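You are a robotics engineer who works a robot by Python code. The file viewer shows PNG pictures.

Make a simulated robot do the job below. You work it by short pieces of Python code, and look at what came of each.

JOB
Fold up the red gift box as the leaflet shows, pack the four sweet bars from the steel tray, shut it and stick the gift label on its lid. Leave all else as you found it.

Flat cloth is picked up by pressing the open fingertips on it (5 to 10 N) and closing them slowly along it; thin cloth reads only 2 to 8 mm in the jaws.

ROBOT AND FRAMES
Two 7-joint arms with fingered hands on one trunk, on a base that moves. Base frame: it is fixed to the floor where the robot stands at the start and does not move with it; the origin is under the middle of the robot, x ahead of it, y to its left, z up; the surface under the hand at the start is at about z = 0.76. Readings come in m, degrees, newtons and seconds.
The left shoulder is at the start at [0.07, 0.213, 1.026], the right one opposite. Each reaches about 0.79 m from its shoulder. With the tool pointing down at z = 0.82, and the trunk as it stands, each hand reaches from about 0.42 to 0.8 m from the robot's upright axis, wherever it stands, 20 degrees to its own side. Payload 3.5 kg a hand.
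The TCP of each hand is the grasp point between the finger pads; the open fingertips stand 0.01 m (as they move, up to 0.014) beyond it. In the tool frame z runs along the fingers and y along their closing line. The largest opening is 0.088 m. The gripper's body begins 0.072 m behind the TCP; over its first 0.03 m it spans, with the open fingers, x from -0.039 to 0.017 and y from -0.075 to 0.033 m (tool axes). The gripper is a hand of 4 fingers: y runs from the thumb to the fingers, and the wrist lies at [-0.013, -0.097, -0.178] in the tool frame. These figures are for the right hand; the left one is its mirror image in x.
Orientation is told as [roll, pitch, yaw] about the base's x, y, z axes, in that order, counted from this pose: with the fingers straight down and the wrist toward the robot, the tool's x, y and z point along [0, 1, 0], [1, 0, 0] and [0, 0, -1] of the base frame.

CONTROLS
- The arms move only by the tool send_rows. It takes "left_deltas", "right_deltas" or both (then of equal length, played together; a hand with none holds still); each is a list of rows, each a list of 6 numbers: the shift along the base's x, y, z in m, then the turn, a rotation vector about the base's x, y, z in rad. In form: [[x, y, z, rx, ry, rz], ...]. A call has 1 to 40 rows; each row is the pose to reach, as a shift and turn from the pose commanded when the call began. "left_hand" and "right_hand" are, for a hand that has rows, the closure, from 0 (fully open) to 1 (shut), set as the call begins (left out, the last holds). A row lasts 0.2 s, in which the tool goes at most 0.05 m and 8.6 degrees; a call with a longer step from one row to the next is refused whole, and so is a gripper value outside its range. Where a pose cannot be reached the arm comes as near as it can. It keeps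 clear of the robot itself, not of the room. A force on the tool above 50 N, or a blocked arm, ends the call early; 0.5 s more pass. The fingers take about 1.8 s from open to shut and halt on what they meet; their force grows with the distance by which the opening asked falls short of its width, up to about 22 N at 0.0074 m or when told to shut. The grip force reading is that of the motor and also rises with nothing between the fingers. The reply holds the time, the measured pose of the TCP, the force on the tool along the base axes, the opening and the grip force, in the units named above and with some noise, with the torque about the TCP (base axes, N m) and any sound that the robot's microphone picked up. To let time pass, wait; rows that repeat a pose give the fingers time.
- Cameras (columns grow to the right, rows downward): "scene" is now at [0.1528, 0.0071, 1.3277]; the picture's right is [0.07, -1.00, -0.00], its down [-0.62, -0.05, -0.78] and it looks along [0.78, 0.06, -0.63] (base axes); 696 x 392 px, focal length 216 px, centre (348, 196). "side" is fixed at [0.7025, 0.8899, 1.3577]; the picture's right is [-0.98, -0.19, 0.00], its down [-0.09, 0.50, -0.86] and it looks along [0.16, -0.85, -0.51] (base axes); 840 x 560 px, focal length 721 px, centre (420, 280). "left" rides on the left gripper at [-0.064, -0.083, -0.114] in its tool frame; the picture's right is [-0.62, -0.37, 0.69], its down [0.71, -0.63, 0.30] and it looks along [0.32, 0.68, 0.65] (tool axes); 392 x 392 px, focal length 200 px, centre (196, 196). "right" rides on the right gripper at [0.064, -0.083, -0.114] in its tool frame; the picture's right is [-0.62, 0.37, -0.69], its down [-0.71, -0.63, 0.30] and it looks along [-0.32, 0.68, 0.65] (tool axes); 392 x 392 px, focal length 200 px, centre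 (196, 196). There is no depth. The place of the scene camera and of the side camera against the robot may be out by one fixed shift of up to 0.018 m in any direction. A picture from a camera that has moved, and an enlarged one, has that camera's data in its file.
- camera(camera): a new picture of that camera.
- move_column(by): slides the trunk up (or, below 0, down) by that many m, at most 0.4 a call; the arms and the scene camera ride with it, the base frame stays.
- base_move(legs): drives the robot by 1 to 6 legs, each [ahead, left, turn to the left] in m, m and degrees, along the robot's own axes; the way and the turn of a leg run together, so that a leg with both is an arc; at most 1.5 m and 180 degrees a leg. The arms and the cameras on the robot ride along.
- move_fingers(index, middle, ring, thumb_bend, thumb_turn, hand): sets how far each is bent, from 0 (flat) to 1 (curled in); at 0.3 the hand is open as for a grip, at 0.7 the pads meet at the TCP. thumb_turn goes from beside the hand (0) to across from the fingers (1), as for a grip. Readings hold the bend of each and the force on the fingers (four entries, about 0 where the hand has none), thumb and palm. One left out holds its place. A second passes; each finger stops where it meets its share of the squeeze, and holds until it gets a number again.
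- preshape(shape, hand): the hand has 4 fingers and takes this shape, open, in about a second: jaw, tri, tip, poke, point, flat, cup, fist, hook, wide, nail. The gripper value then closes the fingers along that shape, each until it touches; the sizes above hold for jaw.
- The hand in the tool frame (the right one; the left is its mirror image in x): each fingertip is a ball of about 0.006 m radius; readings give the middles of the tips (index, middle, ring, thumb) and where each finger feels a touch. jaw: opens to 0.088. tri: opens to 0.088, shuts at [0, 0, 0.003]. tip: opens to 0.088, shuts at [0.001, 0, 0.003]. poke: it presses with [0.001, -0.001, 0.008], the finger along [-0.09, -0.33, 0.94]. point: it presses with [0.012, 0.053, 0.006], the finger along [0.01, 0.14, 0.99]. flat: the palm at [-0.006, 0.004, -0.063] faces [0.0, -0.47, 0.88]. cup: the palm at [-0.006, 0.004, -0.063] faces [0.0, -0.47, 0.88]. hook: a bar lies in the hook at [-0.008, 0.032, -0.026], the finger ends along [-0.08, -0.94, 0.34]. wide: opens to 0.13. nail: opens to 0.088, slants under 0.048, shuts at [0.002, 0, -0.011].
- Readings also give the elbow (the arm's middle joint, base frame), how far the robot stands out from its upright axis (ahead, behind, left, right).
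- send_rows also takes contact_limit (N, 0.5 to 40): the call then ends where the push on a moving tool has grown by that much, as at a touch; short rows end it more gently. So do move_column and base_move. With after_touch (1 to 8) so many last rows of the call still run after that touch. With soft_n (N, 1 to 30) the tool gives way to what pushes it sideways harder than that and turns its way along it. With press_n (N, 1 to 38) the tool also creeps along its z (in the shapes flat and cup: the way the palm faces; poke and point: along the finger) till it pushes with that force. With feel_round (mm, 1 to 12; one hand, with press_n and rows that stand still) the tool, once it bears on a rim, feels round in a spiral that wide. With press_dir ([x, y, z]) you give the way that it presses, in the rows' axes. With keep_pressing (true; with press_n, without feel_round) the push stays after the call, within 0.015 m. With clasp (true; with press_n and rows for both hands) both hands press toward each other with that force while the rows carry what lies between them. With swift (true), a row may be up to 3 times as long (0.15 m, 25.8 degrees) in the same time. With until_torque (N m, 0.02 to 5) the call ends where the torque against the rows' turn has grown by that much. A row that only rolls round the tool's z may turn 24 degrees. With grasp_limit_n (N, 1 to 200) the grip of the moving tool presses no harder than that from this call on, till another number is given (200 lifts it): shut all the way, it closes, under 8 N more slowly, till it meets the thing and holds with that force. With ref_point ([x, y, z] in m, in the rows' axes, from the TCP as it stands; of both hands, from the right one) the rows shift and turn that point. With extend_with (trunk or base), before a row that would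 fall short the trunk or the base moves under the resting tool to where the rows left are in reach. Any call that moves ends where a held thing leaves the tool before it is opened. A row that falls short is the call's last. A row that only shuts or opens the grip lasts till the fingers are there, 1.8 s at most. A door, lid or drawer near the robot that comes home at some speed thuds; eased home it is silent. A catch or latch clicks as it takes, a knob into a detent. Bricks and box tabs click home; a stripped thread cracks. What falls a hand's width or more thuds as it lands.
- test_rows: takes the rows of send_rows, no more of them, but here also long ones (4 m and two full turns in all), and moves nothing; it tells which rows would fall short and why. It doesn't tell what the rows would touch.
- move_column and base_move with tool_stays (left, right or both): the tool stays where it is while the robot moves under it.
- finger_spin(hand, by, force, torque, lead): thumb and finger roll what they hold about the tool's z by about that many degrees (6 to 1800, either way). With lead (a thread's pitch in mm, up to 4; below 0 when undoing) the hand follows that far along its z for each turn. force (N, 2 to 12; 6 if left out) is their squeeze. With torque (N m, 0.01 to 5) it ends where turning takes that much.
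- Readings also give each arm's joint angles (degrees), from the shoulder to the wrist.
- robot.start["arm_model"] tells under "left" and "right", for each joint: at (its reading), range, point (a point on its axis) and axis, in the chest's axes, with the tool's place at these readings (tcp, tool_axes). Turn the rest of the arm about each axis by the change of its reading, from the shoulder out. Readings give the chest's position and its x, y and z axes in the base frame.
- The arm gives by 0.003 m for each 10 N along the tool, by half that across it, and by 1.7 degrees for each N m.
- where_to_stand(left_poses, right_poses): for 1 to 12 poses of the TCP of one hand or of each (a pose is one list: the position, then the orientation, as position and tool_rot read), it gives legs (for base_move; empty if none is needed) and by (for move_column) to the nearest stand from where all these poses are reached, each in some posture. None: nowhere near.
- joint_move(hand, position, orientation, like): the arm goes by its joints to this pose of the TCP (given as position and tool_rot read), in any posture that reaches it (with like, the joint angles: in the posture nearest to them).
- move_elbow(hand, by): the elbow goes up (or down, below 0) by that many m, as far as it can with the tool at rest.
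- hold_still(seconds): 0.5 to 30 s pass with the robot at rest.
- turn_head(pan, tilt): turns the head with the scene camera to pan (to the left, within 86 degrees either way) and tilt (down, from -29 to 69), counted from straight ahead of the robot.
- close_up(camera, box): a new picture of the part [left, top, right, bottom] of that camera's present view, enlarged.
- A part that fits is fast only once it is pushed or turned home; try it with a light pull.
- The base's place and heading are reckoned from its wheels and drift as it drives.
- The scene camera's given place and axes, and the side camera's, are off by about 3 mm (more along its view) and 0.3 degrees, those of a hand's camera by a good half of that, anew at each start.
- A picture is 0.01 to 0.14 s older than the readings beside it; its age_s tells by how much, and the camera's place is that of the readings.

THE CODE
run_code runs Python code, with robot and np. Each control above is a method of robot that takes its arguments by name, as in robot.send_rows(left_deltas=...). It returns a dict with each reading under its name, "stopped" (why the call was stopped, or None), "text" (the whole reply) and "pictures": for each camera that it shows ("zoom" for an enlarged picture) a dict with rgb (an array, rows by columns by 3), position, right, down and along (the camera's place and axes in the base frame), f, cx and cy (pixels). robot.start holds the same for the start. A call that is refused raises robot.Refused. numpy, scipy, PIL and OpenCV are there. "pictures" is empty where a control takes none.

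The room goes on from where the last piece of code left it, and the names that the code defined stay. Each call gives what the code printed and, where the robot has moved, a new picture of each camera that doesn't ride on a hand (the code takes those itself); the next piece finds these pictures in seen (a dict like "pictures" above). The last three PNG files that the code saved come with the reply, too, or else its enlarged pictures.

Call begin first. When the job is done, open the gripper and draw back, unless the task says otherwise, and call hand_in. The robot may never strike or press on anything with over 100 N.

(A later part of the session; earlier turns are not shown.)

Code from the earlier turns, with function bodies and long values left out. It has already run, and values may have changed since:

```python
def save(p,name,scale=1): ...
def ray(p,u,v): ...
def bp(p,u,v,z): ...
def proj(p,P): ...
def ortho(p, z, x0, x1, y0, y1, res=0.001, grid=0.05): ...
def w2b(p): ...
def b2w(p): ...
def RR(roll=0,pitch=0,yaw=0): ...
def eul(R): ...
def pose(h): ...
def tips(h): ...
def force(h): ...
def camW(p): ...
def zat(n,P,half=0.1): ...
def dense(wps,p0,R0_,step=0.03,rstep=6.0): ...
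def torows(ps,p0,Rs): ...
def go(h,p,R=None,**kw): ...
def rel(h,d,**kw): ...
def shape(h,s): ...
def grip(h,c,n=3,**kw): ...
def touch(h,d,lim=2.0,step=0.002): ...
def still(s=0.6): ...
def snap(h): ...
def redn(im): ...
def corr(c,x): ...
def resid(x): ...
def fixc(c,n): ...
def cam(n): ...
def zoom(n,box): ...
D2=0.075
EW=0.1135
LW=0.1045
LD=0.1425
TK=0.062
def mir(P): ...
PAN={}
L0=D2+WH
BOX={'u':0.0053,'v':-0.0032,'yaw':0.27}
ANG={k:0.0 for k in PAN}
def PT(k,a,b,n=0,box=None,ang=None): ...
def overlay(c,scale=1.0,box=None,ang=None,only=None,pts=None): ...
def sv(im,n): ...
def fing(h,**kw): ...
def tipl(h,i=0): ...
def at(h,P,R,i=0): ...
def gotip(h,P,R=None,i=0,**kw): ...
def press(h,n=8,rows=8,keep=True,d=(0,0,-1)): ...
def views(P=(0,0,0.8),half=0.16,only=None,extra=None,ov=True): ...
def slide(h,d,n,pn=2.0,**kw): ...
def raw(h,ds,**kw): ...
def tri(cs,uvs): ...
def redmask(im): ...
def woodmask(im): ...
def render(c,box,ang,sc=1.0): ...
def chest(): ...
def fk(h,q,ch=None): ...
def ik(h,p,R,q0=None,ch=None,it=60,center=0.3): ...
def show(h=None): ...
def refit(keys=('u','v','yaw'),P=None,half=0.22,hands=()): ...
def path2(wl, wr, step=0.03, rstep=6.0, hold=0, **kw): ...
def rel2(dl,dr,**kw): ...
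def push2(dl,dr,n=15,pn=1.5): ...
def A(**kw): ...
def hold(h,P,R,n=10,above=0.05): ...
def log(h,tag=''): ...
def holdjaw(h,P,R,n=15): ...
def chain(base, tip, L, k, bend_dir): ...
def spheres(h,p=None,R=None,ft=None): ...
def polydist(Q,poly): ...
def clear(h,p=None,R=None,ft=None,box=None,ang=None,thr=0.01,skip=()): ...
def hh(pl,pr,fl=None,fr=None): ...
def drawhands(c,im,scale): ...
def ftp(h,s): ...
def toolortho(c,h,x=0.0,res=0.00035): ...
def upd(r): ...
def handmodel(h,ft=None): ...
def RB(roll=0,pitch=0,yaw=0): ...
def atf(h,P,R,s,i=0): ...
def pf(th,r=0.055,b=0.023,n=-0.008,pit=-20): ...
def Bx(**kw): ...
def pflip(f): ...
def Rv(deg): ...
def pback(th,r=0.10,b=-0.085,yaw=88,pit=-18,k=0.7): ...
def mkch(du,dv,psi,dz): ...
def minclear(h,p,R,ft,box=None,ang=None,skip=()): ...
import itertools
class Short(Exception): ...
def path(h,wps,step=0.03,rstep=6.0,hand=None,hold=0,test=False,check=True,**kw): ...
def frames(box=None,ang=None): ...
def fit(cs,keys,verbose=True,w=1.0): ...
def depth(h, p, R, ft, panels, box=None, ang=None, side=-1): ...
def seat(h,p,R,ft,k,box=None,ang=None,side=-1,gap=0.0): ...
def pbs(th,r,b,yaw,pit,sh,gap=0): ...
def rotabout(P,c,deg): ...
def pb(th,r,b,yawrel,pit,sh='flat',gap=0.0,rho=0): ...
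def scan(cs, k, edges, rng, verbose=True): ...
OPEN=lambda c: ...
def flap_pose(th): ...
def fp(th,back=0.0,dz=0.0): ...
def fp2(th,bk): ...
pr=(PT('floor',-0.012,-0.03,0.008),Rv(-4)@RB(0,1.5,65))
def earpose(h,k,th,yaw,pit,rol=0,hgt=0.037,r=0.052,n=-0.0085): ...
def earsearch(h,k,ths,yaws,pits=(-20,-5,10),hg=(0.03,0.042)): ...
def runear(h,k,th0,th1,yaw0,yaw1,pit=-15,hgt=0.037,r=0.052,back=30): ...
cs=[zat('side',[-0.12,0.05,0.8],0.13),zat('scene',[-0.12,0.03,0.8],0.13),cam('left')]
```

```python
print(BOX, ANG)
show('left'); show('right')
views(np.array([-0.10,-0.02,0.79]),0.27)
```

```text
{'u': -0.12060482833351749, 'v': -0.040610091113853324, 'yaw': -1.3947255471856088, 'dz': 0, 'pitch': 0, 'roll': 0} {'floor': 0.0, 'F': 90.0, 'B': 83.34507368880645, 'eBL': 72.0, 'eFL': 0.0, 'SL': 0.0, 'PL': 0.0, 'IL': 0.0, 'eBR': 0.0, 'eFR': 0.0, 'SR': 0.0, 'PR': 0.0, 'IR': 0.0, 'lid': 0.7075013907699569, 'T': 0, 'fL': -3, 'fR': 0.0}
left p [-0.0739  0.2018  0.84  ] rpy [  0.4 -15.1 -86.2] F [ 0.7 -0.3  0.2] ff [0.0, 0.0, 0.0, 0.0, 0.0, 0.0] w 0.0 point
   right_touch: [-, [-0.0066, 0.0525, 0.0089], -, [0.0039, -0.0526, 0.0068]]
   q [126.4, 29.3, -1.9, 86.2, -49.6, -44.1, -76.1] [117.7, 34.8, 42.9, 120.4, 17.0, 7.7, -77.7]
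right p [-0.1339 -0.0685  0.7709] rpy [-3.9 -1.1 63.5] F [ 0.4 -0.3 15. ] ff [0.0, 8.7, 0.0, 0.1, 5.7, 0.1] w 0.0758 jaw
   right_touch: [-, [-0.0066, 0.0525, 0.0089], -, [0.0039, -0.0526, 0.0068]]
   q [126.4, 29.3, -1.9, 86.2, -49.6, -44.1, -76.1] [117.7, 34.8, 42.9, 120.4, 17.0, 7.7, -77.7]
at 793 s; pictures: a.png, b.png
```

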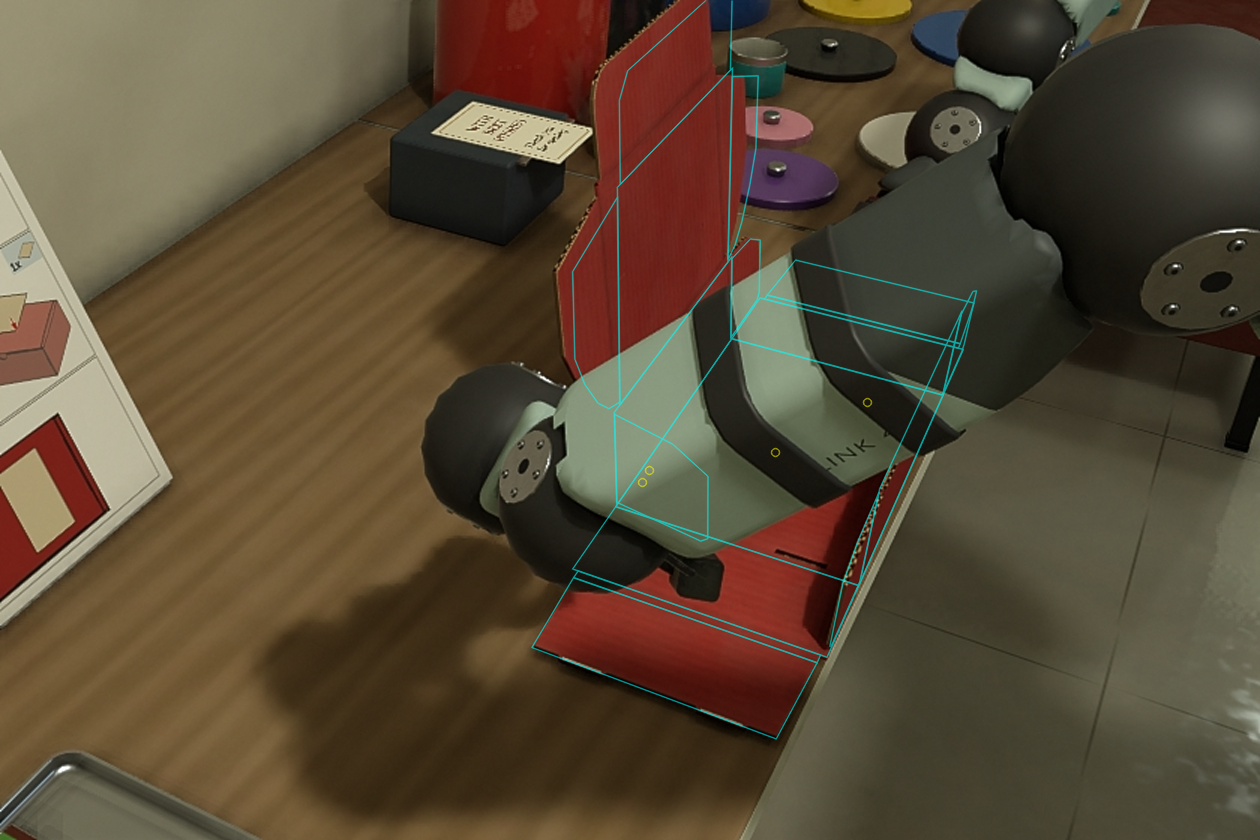

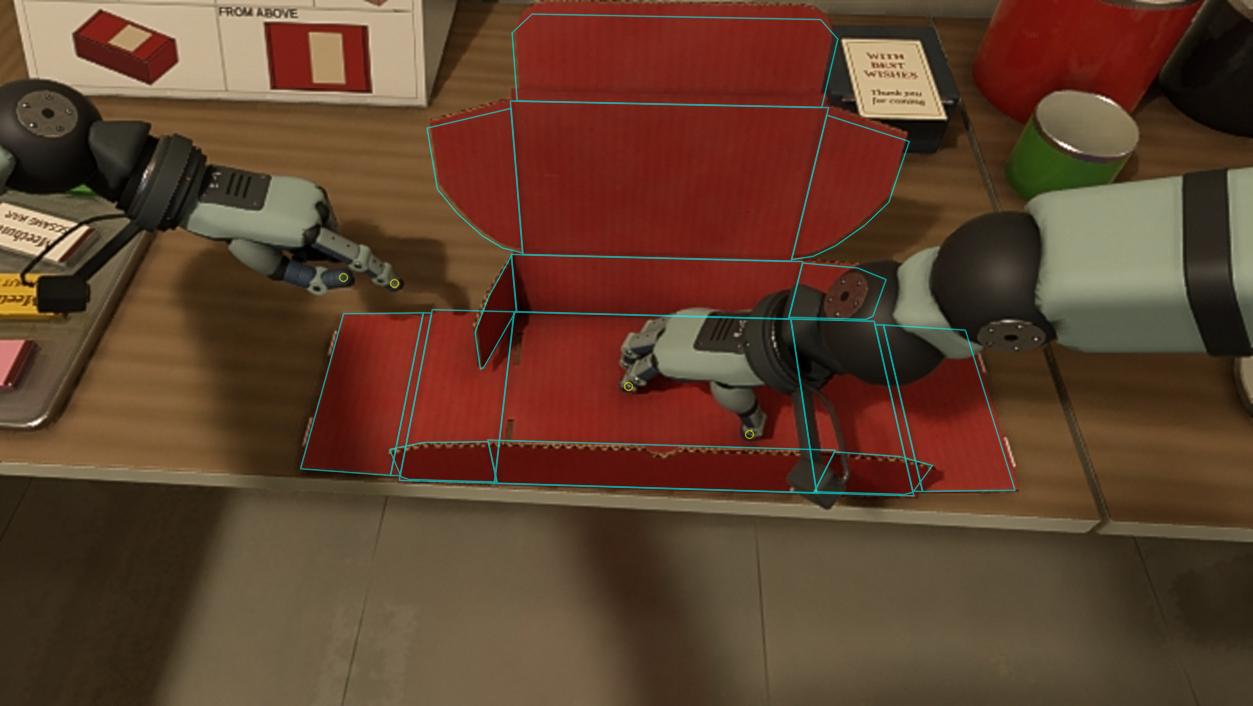

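```python
cs=refit(['B','lid','T','u','v','yaw'])
earsearch('left','eBL',[75,100,115,128],[-100,-90,-80,-70,-60])
earsearch('left','eFL',[10,40,70,100,115,128],[-110,-100,-90,-80,-70,-60,-45,-30])
```

```text
fit {'B': 80.7, 'lid': 0.5, 'T': 4.2, 'u': -0.121, 'v': -0.0418, 'yaw': -1.5} 4121
eBL 75 [(20, -100, -20, 0.042, ('eBL', 'i1')), (20, -90, -20, 0.042, ('eBL', 'i1')), (20, -80, -20, 0.042, ('eBL', 'i1')), (20, -70, -20, 0.042, ('eBL', 'i1')), (19, -60, -20, 0.042, ('eBL', 'i1')), (16, -100, -20, 0.03, ('eBL', 'i1')), (16, -90, -20, 0.03, ('eBL', 'i1'))]
eBL 100 [(22, -70, -20, 0.042, ('eBL', 'i1')), (21, -80, -20, 0.042, ('eBL', 'i1')), (21, -60, -20, 0.042, ('eBL', 'i1')), (19, -90, -20, 0.042, ('fL', 'palm')), (18, -80, -20, 0.03, ('eBL', 'i1')), (18, -70, -20, 0.03, ('eBL', 'i1')), (17, -90, -20, 0.03, ('eBL', 'i1'))]
eBL 115 [(22, -70, -20, 0.042, ('eBL', 'i1')), (22, -60, -20, 0.042, ('eBL', 'i1')), (21, -80, -20, 0.042, ('eBL', 'i1')), (19, -70, -20, 0.03, ('eBL', 'i1')), (19, -60, -20, 0.03, ('eBL', 'i1')), (18, -80, -20, 0.03, ('eBL', 'i1')), (17, -70, -5, 0.042, ('eBL', 'i1'))]
eBL 128 [(22, -60, -20, 0.042, ('eBL', 'i1')), (21, -70, -20, 0.042, ('eBL', 'i1')), (19, -70, -20, 0.03, ('eBL', 'i1')), (19, -60, -20, 0.03, ('eBL', 'i1')), (18, -80, -20, 0.042, ('fL', 'palm')), (17, -80, -20, 0.03, ('eBL', 'i1')), (17, -70, -5, 0.042, ('eBL', 'i1'))]
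eFL 10 [(20, -30, -20, 0.042, ('eFL', 'i1')), (19, -45, -20, 0.042, ('eFL', 'i1')), (18, -60, -20, 0.042, ('eFL', 'i1')), (17, -70, -20, 0.042, ('eFL', 'i1')), (16, -80, -20, 0.042, ('eFL', 'i1')), (16, -30, -20, 0.03, ('eFL', 'i1')), (16, -30, -5, 0.042, ('eFL', 'i1'))]
eFL 40 [(20, -70, -20, 0.042, ('eFL', 'i1')), (20, -60, -20, 0.042, ('eFL', 'i1')), (20, -45, -20, 0.042, ('eFL', 'i1')), (20, -30, -20, 0.042, ('eFL', 'i1')), (19, -80, -20, 0.042, ('eFL', 'i1')), (18, -90, -20, 0.042, ('eFL', 'i1')), (17, -100, -20, 0.042, ('eFL', 'i1'))]
eFL 70 [(20, -100, -20, 0.042, ('eFL', 'i1')), (20, -90, -20, 0.042, ('eFL', 'i1')), (20, -80, -20, 0.042, ('eFL', 'i1')), (20, -70, -20, 0.042, ('eFL', 'i1')), (20, -60, -20, 0.042, ('eFL', 'i1')), (19, -110, -20, 0.042, ('eFL', 'i1')), (18, -45, -20, 0.042, ('eFL', 'i1'))]
eFL 100 [(19, -80, -20, 0.042, ('eFL', 'i1')), (17, -70, -20, 0.042, ('eFL', 'i1')), (16, -90, -20, 0.03, ('eBL', 'r1')), (16, -90, -20, 0.042, ('eBL', 'r1')), (16, -80, -20, 0.03, ('eFL', 'i1')), (16, -60, -20, 0.042, ('eFL', 'i1')), (15, -70, -20, 0.03, ('eFL', 'i1'))]
eFL 115 [(15, -80, -20, 0.042, ('eBL', 'r1')), (15, -70, -20, 0.042, ('eFL', 'i1')), (13, -80, -20, 0.03, ('eBL', 'r1')), (13, -80, -5, 0.042, ('eBL', 'r1')), (13, -70, -20, 0.03, ('eFL', 'i1')), (13, -60, -20, 0.042, ('eFL', 'i1')), (12, -70, -5, 0.042, ('eFL', 'i1'))]
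eFL 128 [(13, -80, -20, 0.042, ('eBL', 'r1')), (12, -80, -20, 0.03, ('eBL', 'r1')), (12, -80, -5, 0.042, ('eFL', 'i1')), (12, -70, -20, 0.042, ('eFL', 'i1')), (11, -110, 10, 0.042, ('eFL', 'i1')), (11, -100, 10, 0.042, ('eFL', 'i1')), (11, -90, 10, 0.042, ('eFL', 'i1'))]
at 796 s; pictures: 867_zoom.png, 869_zoom.png
```

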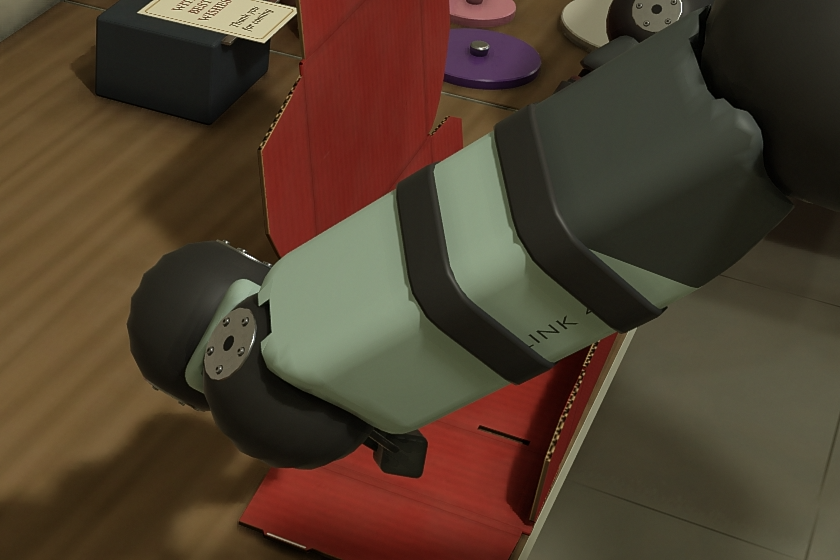

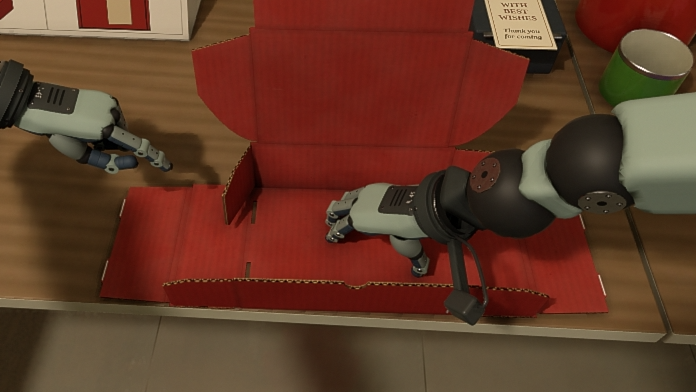

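```python
ANG['T']=2
runear('left','eBL',68,128,-85,-68,pit=-18,hgt=0.038,back=36)
views(np.array([-0.10,0.03,0.79]),0.2,extra=['left'])
```

```text
68 (17, ('eBL', 'i1'));   83 (18, ('eBL', 'i1'));   98 (19, ('eBL', 'i1'));   113 (20, ('eBL', 'i1'));   128 (19, ('eBL', 'i1'));
128 F [-1.   0.8  0.4] ff [0.9, 0.1, 0.0, 0.0, 0.1, 0.1] hold [-0.2 -0.4 14.3]
back F [ 0.5 -1.4 -0.2] ff [0.0, 0.0, 0.0, 0.0, 0.1, 0.1] hold [ 0.7  1.  13.9]
at 811 s; pictures: scene, side, a.png, b.png, c.png
```

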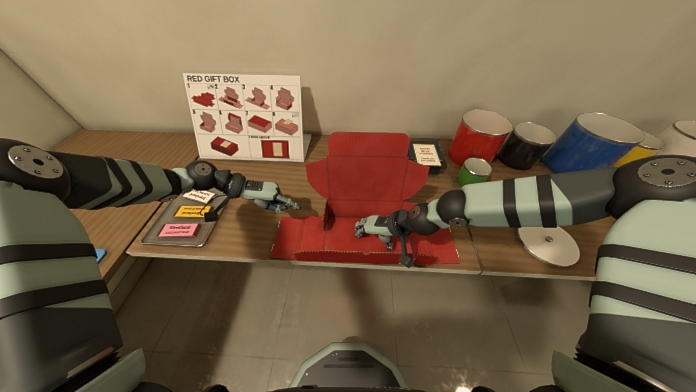

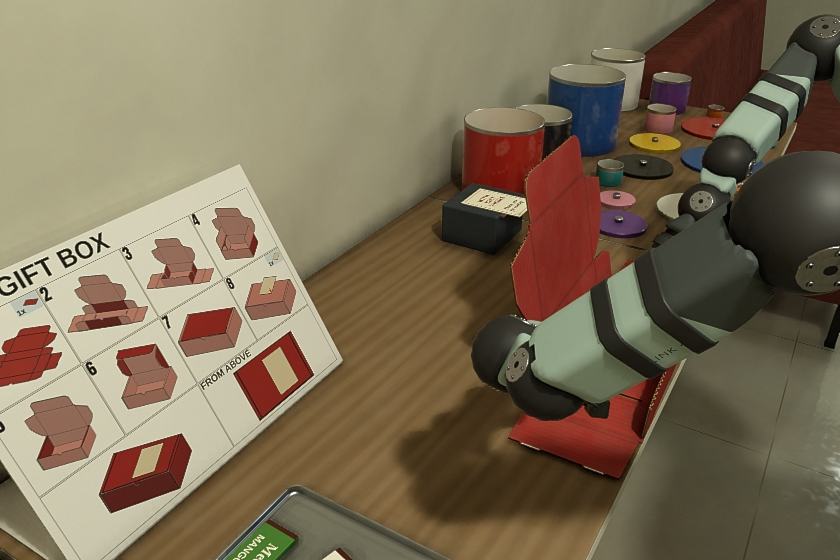

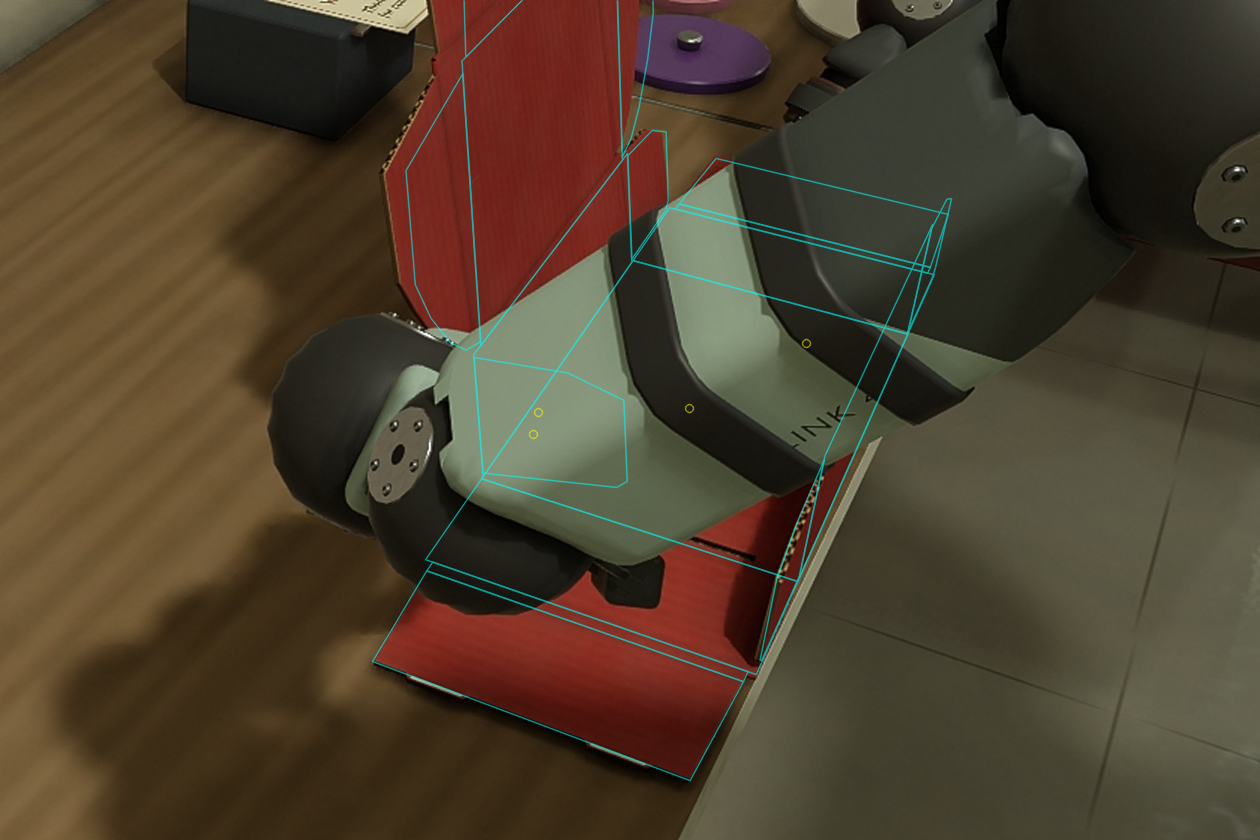

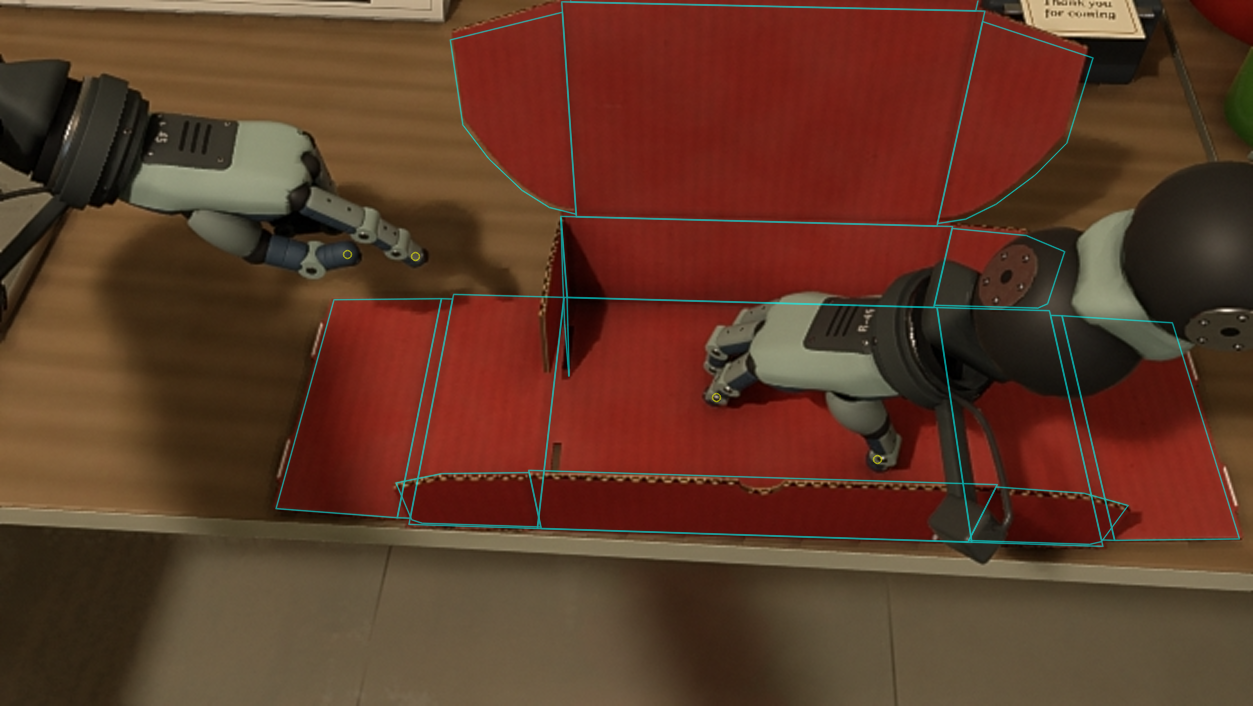

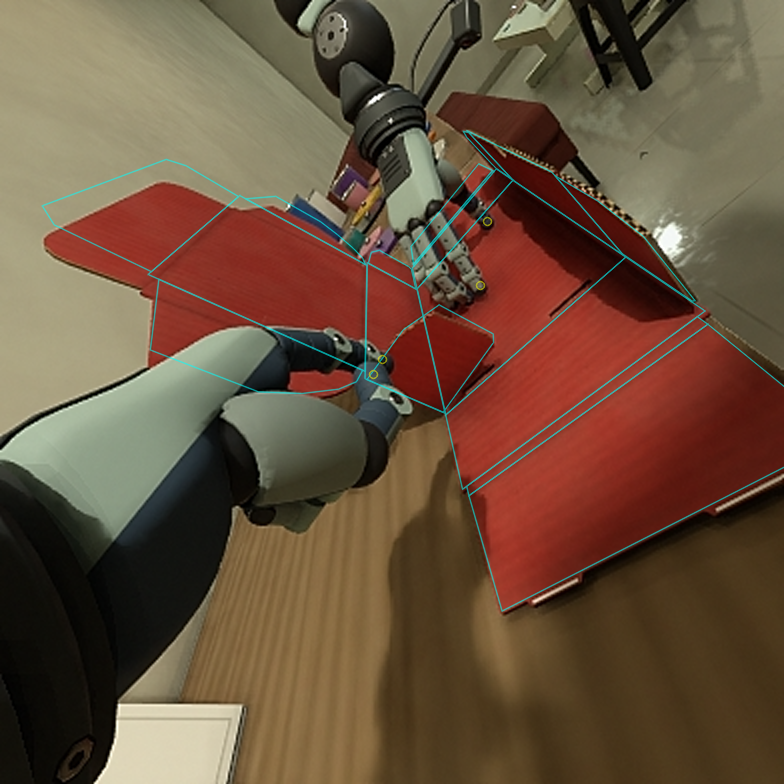

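```python
ANG['eBL']=86
def lidang(verbose=True):
    c=zat('side',PT('lid',0.27,0.05),0.12); 
    return c
c0=lidang(); still(30); c1=lidang()
d=np.abs(c0['rgb'].astype(int)-c1['rgb'].astype(int)).max(-1)
sv(np.hstack([c1['rgb'],np.repeat(np.clip(d*3,0,255).astype(np.uint8)[...,None],3,-1)]),'a.png')
cs=[c1,cam('left')]; fit(cs,['B','lid','T'])
sv(np.hstack([overlay(cs[0],1.4),overlay(cs[1],2.0)]),'b.png')
```

```text
fit {'B': 78.6, 'lid': -1.1, 'T': 0.7} 11828
at 846 s; pictures: scene, side, a.png, b.png
```

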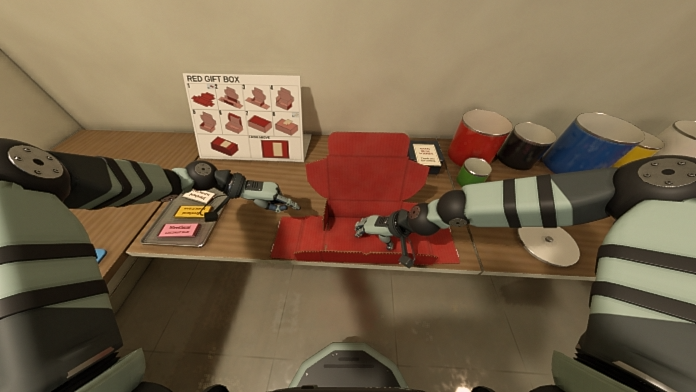

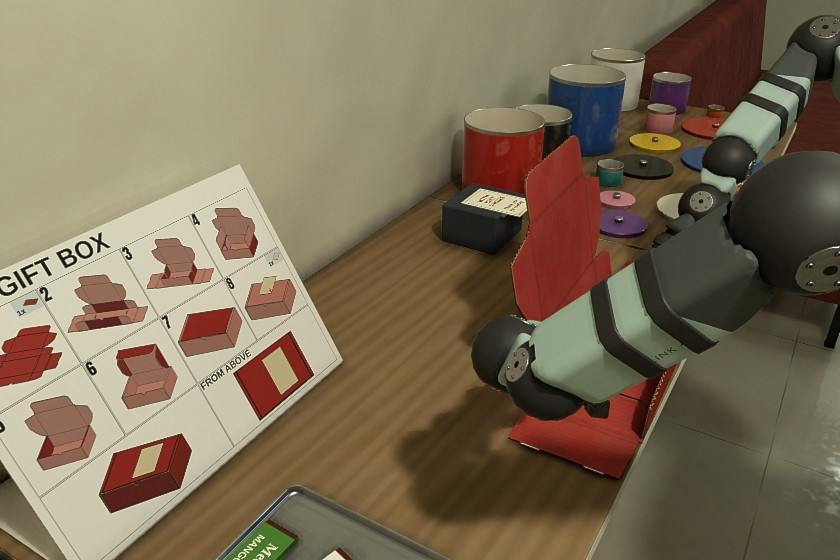

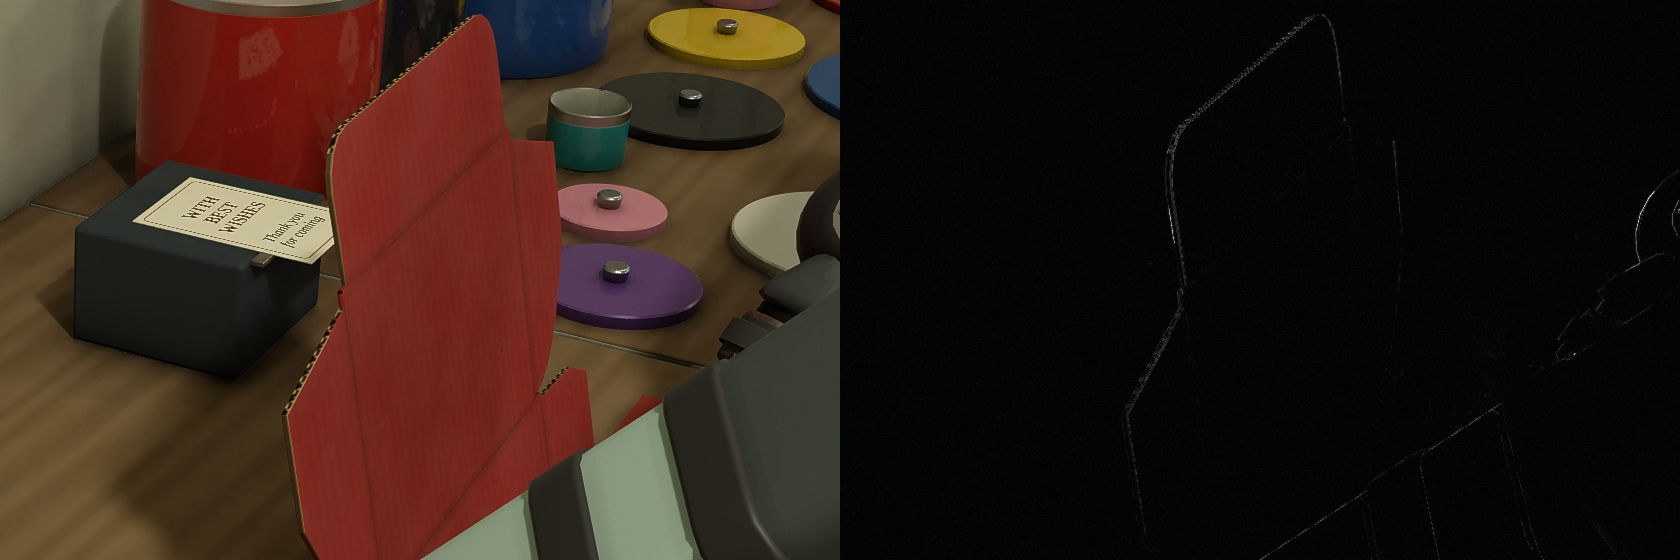

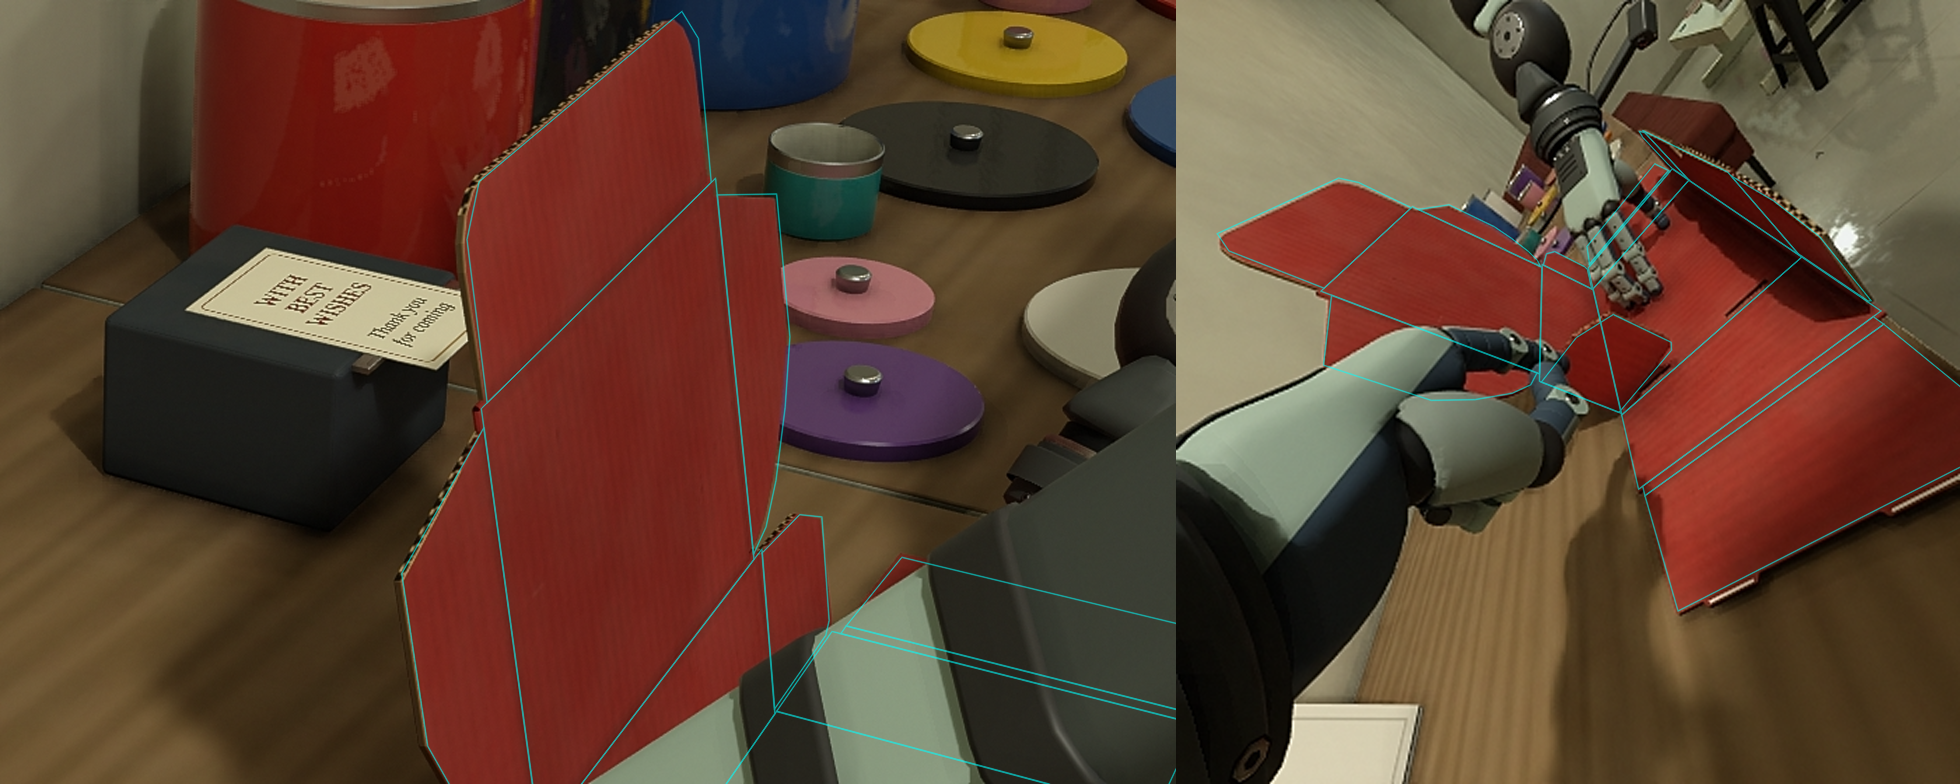

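```python
h='left'
for th in np.linspace(10,128,6):
    f=(th-10)/118; pl,a=earpose(h,'eFL',th,-55-25*f,-18,hgt=0.038); q,e,er,m=ik(h,*pl); print(round(th),pl[0].round(3),round(e,4),round(er,1),round(m,1),minclear(h,*pl,None,None,a,skip=('i3','i2')),hh(pl,pose('right')))
p0,R0_=earpose(h,'eFL',-3,-55,-18,hgt=0.038,n=-0.02)[0]
print(p0, ik(h,p0,R0_), ik(h,p0+[0,0.05,0.08],R0_))
```

```text
10 [-0.21   0.175  0.783] 0.0 0.0 7.4 (16, ('eFL', 'i1')) ('i3', 'i2', 152)
34 [-0.184  0.172  0.783] 0.0 0.0 15.0 (17, ('eFL', 'i1')) ('i3', 'i2', 139)
57 [-0.163  0.159  0.783] 0.0 0.0 21.6 (18, ('eFL', 'i1')) ('i3', 'i2', 122)
81 [-0.148  0.141  0.783] 0.0 0.0 26.8 (17, ('eFL', 'i1')) ('i3', 'i2', 101)
104 [-0.141  0.12   0.783] 0.0 0.0 30.4 (15, ('eFL', 'i1')) ('i3', 'i2', 80)
128 [-0.144  0.099  0.783] 0.0 0.0 32.3 (12, ('eFL', 'i1')) ('i3', 'i2', 62)
[-0.2331  0.1741  0.7834] (array([ 134.7303,   34.4555,  -23.3952,  141.1645,  -49.7882,    4.2071, -105.9925]), np.float64(2.498001805406602e-16), np.float64(1.7847530757096128e-14), np.float64(2.8355438443642527)) (array([150.493 ,  20.1341, -45.6787, 141.1371, -63.1791, -14.3448, -94.6517]), np.float64(2.6766507790745728e-16), np.float64(1.6397205921313425e-14), np.float64(2.8628606923065547))
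at 846 s; pictures: none, as the robot has not moved
```

```python
h='left'
p0,R0_=earpose(h,'eFL',3,-66,-15,hgt=0.038,n=-0.02)[0]
pa=p0+[0,0.05,0.05]
print(ik(h,pa,R0_)[1:],ik(h,p0,R0_)[1:],minclear(h,p0,R0_,None))
path(h,[(pose(h)[0]+[0,0.04,0.02],None),(pa+[0,0,0.02],R0_)],step=0.02)
runear('left','eFL',3,128,-66,-80,pit=-15,hgt=0.038,back=40)
ANG['eFL']=86
rel('left',[0.0,0.06,0.04])
views(np.array([-0.10,0.03,0.79]),0.2,extra=['left'])
```

```text
(np.float64(2.435541875787129e-16), np.float64(2.7399655646169022e-14), np.float64(13.601118170884519)) (np.float64(2.2887833992611187e-16), np.float64(3.129333927472991e-14), np.float64(11.309494789288266)) (10, ('eFL', 'i3'))
   3 (13, ('eFL', 'i1'));   34 (16, ('eFL', 'i1'));   66 (17, ('eFL', 'i1'));   97 (15, ('eFL', 'i1'));   128 (12, ('eFL', 'i1'));
128 F [1.  1.1 0.6] ff [0.7, 0.0, 0.1, 0.0, 0.0, 0.1] hold [ 1.3  0.1 14.5]
back F [-0.7 -0.4 -0.4] ff [0.0, 0.1, 0.0, 0.0, 0.0, 0.1] hold [ 1.1  1.  14.3]
at 868 s; pictures: scene, side, a.png, b.png, c.png
```

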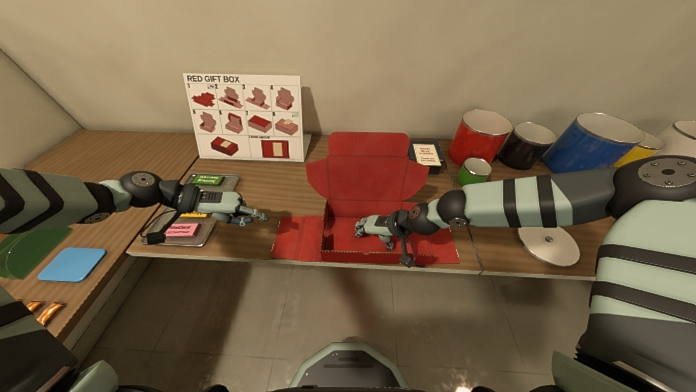

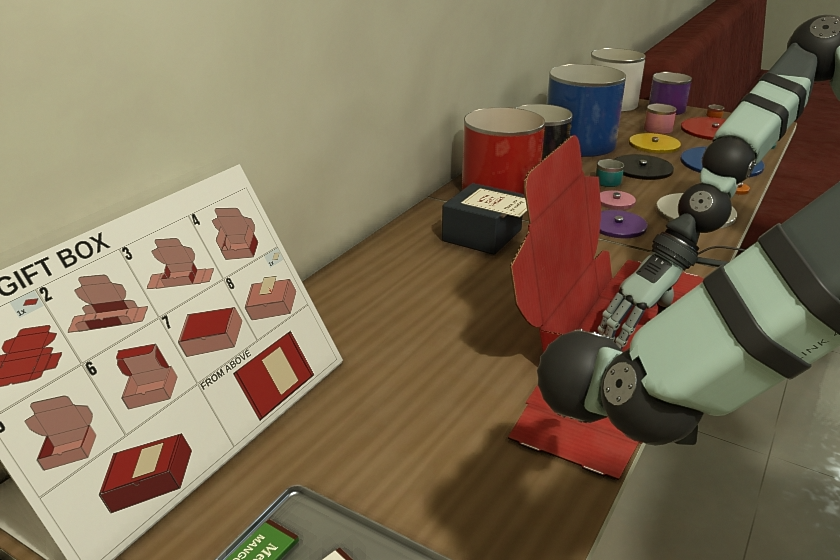

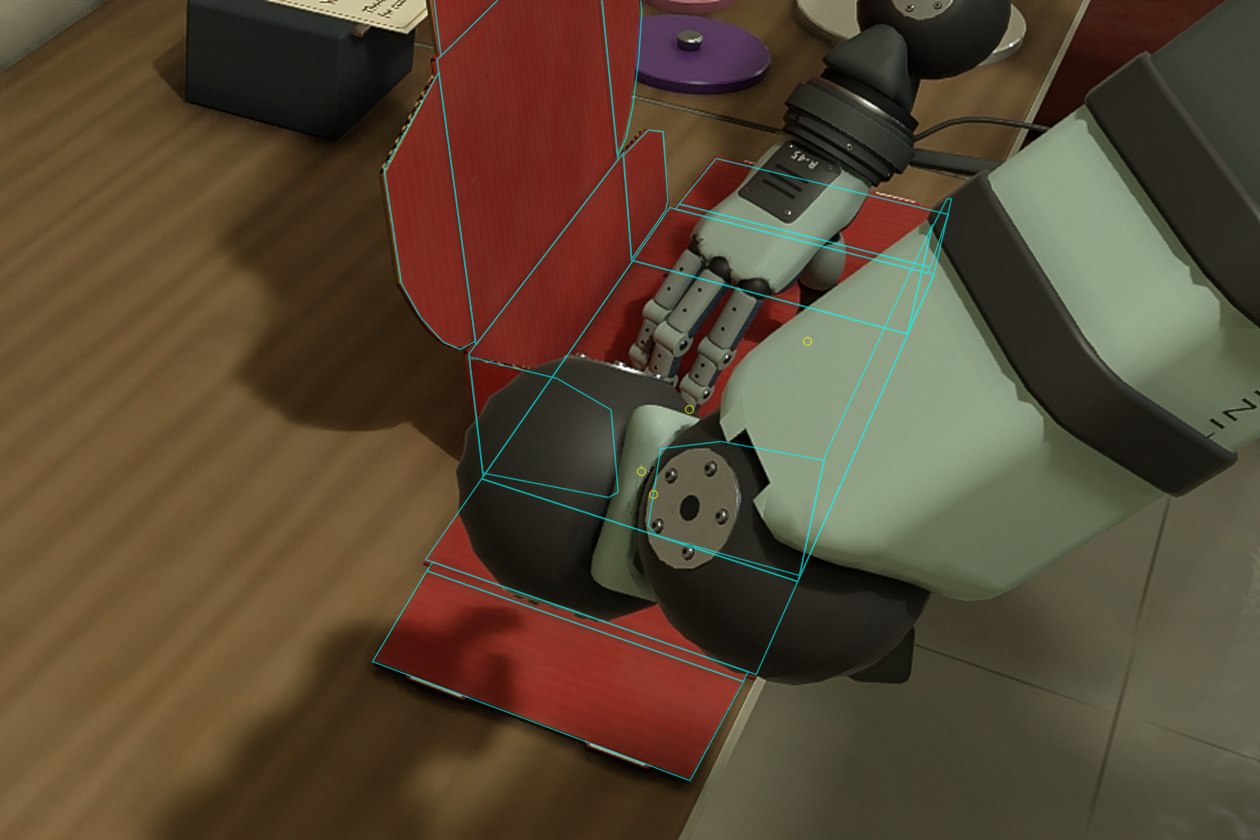

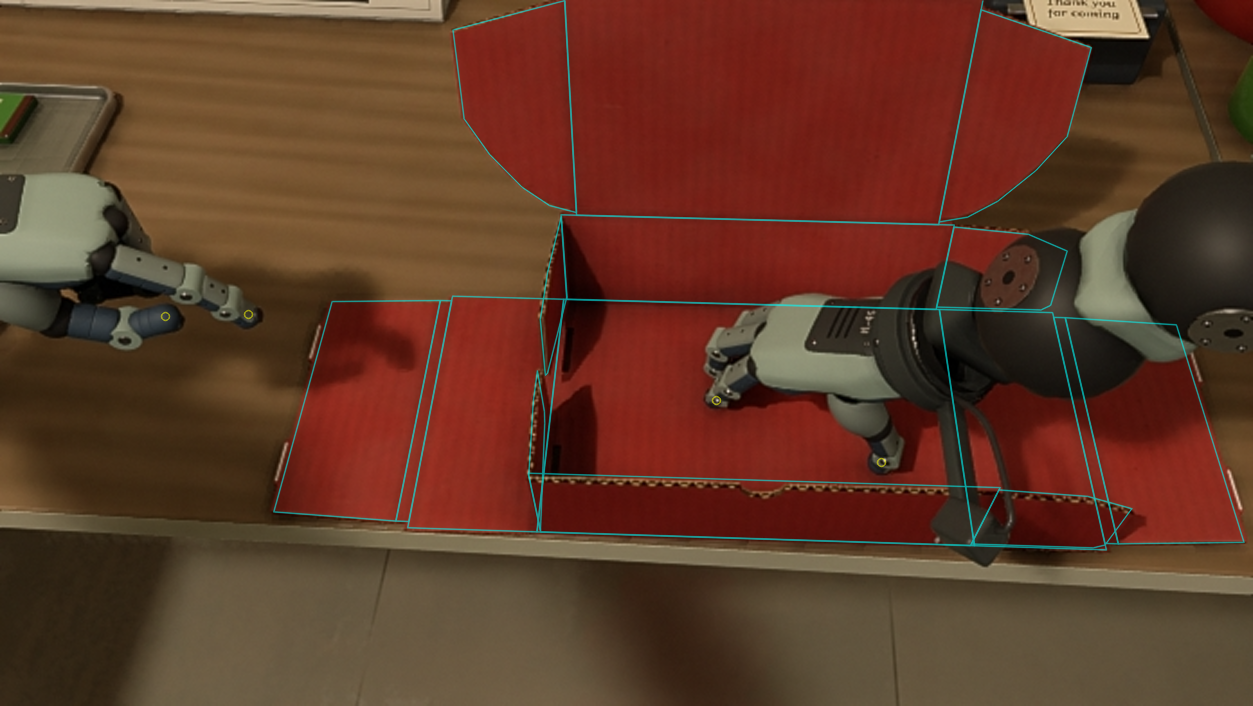

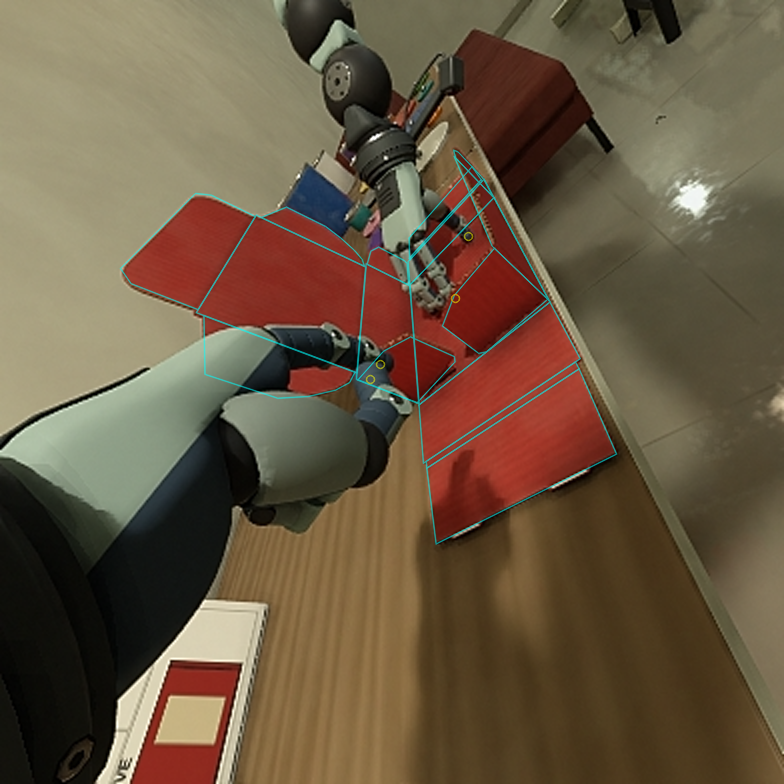

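```python
rel('right',[0,0,0.02],step=0.005)
rel('right',[0,0,0.09])
go('right',[-0.09,-0.26,0.88],RB(0,-15,85))
shape('right','point'); shape('left','jaw'); grip('left',0.0); still(1.0)
Ph=PT('floor',-0.008,0.02,0.008); Rh=RB(2,1.0,-65)
print(Ph,clear('left',Ph,Rh,None,thr=0.03),ik('left',Ph,Rh)[1:])
show('left')
```

```text
[-0.1285 -0.0216  0.771 ] {'floor': ('m3', -1), 'table': ('m3', 2)} (np.float64(1.5838319836915702e-16), np.float64(1.9178236875755687e-14), np.float64(34.541088326257224))
left p [-0.1436  0.2558  0.877 ] rpy [  0.1 -15.  -76.4] F [ 0.4  0.3 -0.6] ff [0.0, 0.1, 0.0, 0.0, 0.0, 0.0] w 0.08 jaw
   q [148.6, 33.6, -21.0, 107.9, -45.9, -40.3, -83.2] [132.8, 57.6, 31.3, 90.8, 17.0, -57.2, -111.5]
at 882 s; pictures: scene, side
```

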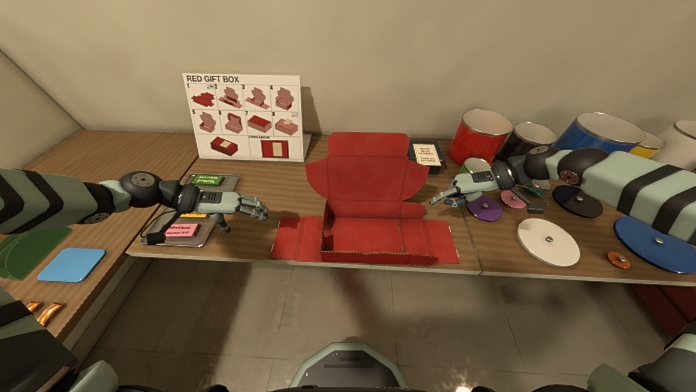

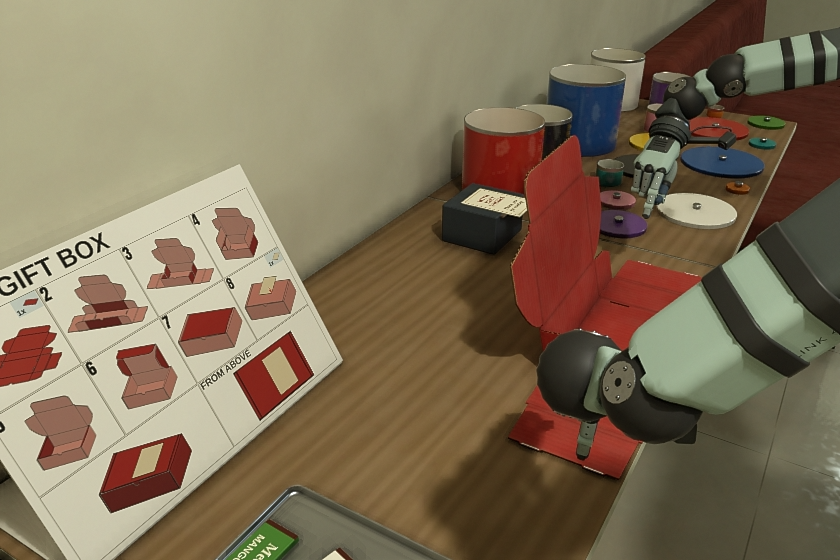

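```python
cs=refit(['u','v','yaw','B','lid'])
Ph=PT('floor',-0.008,0.02,0.008); Rh=RB(2,1.0,-65)
go('left',[Ph[0],Ph[1],0.875],Rh)
go('left',[Ph[0],Ph[1],0.783],Rh,step=0.02)
touch('left',[0,0,-0.02],3,0.001); press('left',15,8); show('left')
h='right'
for th in np.linspace(12,128,5):
    f=(th-12)/116; pl,a=earpose(h,'eBR',th,-92+24*f,-16,hgt=0.036); q,e,er,m=ik(h,*pl); print(round(th),pl[0].round(3),round(e,4),round(er,1),round(m,1),minclear(h,*pl,None,None,a,skip=('i3','i2')),hh(pose('left'),pl))
p0,R0_=earpose(h,'eBR',12,-92,-16,hgt=0.036,n=-0.02)[0]
for k in (3,8,12):
    p0,R0_=earpose(h,'eBR',k,-92,-16,hgt=0.036,n=-0.02)[0]
    print(k,clear(h,p0,R0_,None,thr=0.03),clear(h,p0+[0,-0.05,0.03],R0_,None,thr=0.03))
views(np.array([-0.10,-0.12,0.79]),0.2,extra=['right'])
```

```text
fit {'u': -0.1213, 'v': -0.042, 'yaw': -1.5, 'B': 78.2, 'lid': -0.4} 5344
stopped: stopped in row 14 (left hand): the force on the tool changed by as much as was asked; the 
left p [-0.1289 -0.0205  0.7718] rpy [  2.5  -0.5 -66.3] F [-3.1  4.8 17.1] ff [0.0, 17.5, 0.0, 0.0, 0.1, 0.0] w 0.0806 jaw
   left_touch: [-, [0.0055, 0.0517, 0.0098], -, -]
   q [131.2, -8.7, 16.1, 111.1, -20.5, 6.6, -49.3] [132.4, 57.4, 31.4, 90.5, 16.8, -57.3, -111.5]
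12 [-0.034 -0.262  0.783] 0.0 0.0 46.9 (8, ('eBR', 'i1')) ('m2', 'i3', 139)
41 [-0.064 -0.254  0.788] 0.0 0.0 55.9 (12, ('eBR', 'i1')) ('m1', 'i3', 124)
70 [-0.087 -0.235  0.792] 0.0 0.0 50.0 (15, ('eBR', 'i1')) ('m1', 'i3', 102)
99 [-0.098 -0.209  0.793] 0.0 0.0 41.7 (18, ('eBR', 'i1')) ('m1', 'i3', 76)
128 [-0.097 -0.183  0.792] 0.0 0.0 36.3 (18, ('eBR', 'i1')) ('m1', 'i3', 52)
3 {'eBR': ('i2', 6), 'table': ('i3', 28)} {}
8 {'eBR': ('i2', 2), 'table': ('i3', 29)} {}
12 {'eBR': ('i2', -2)} {}
at 903 s; pictures: scene, side, a.png, b.png, c.png
```

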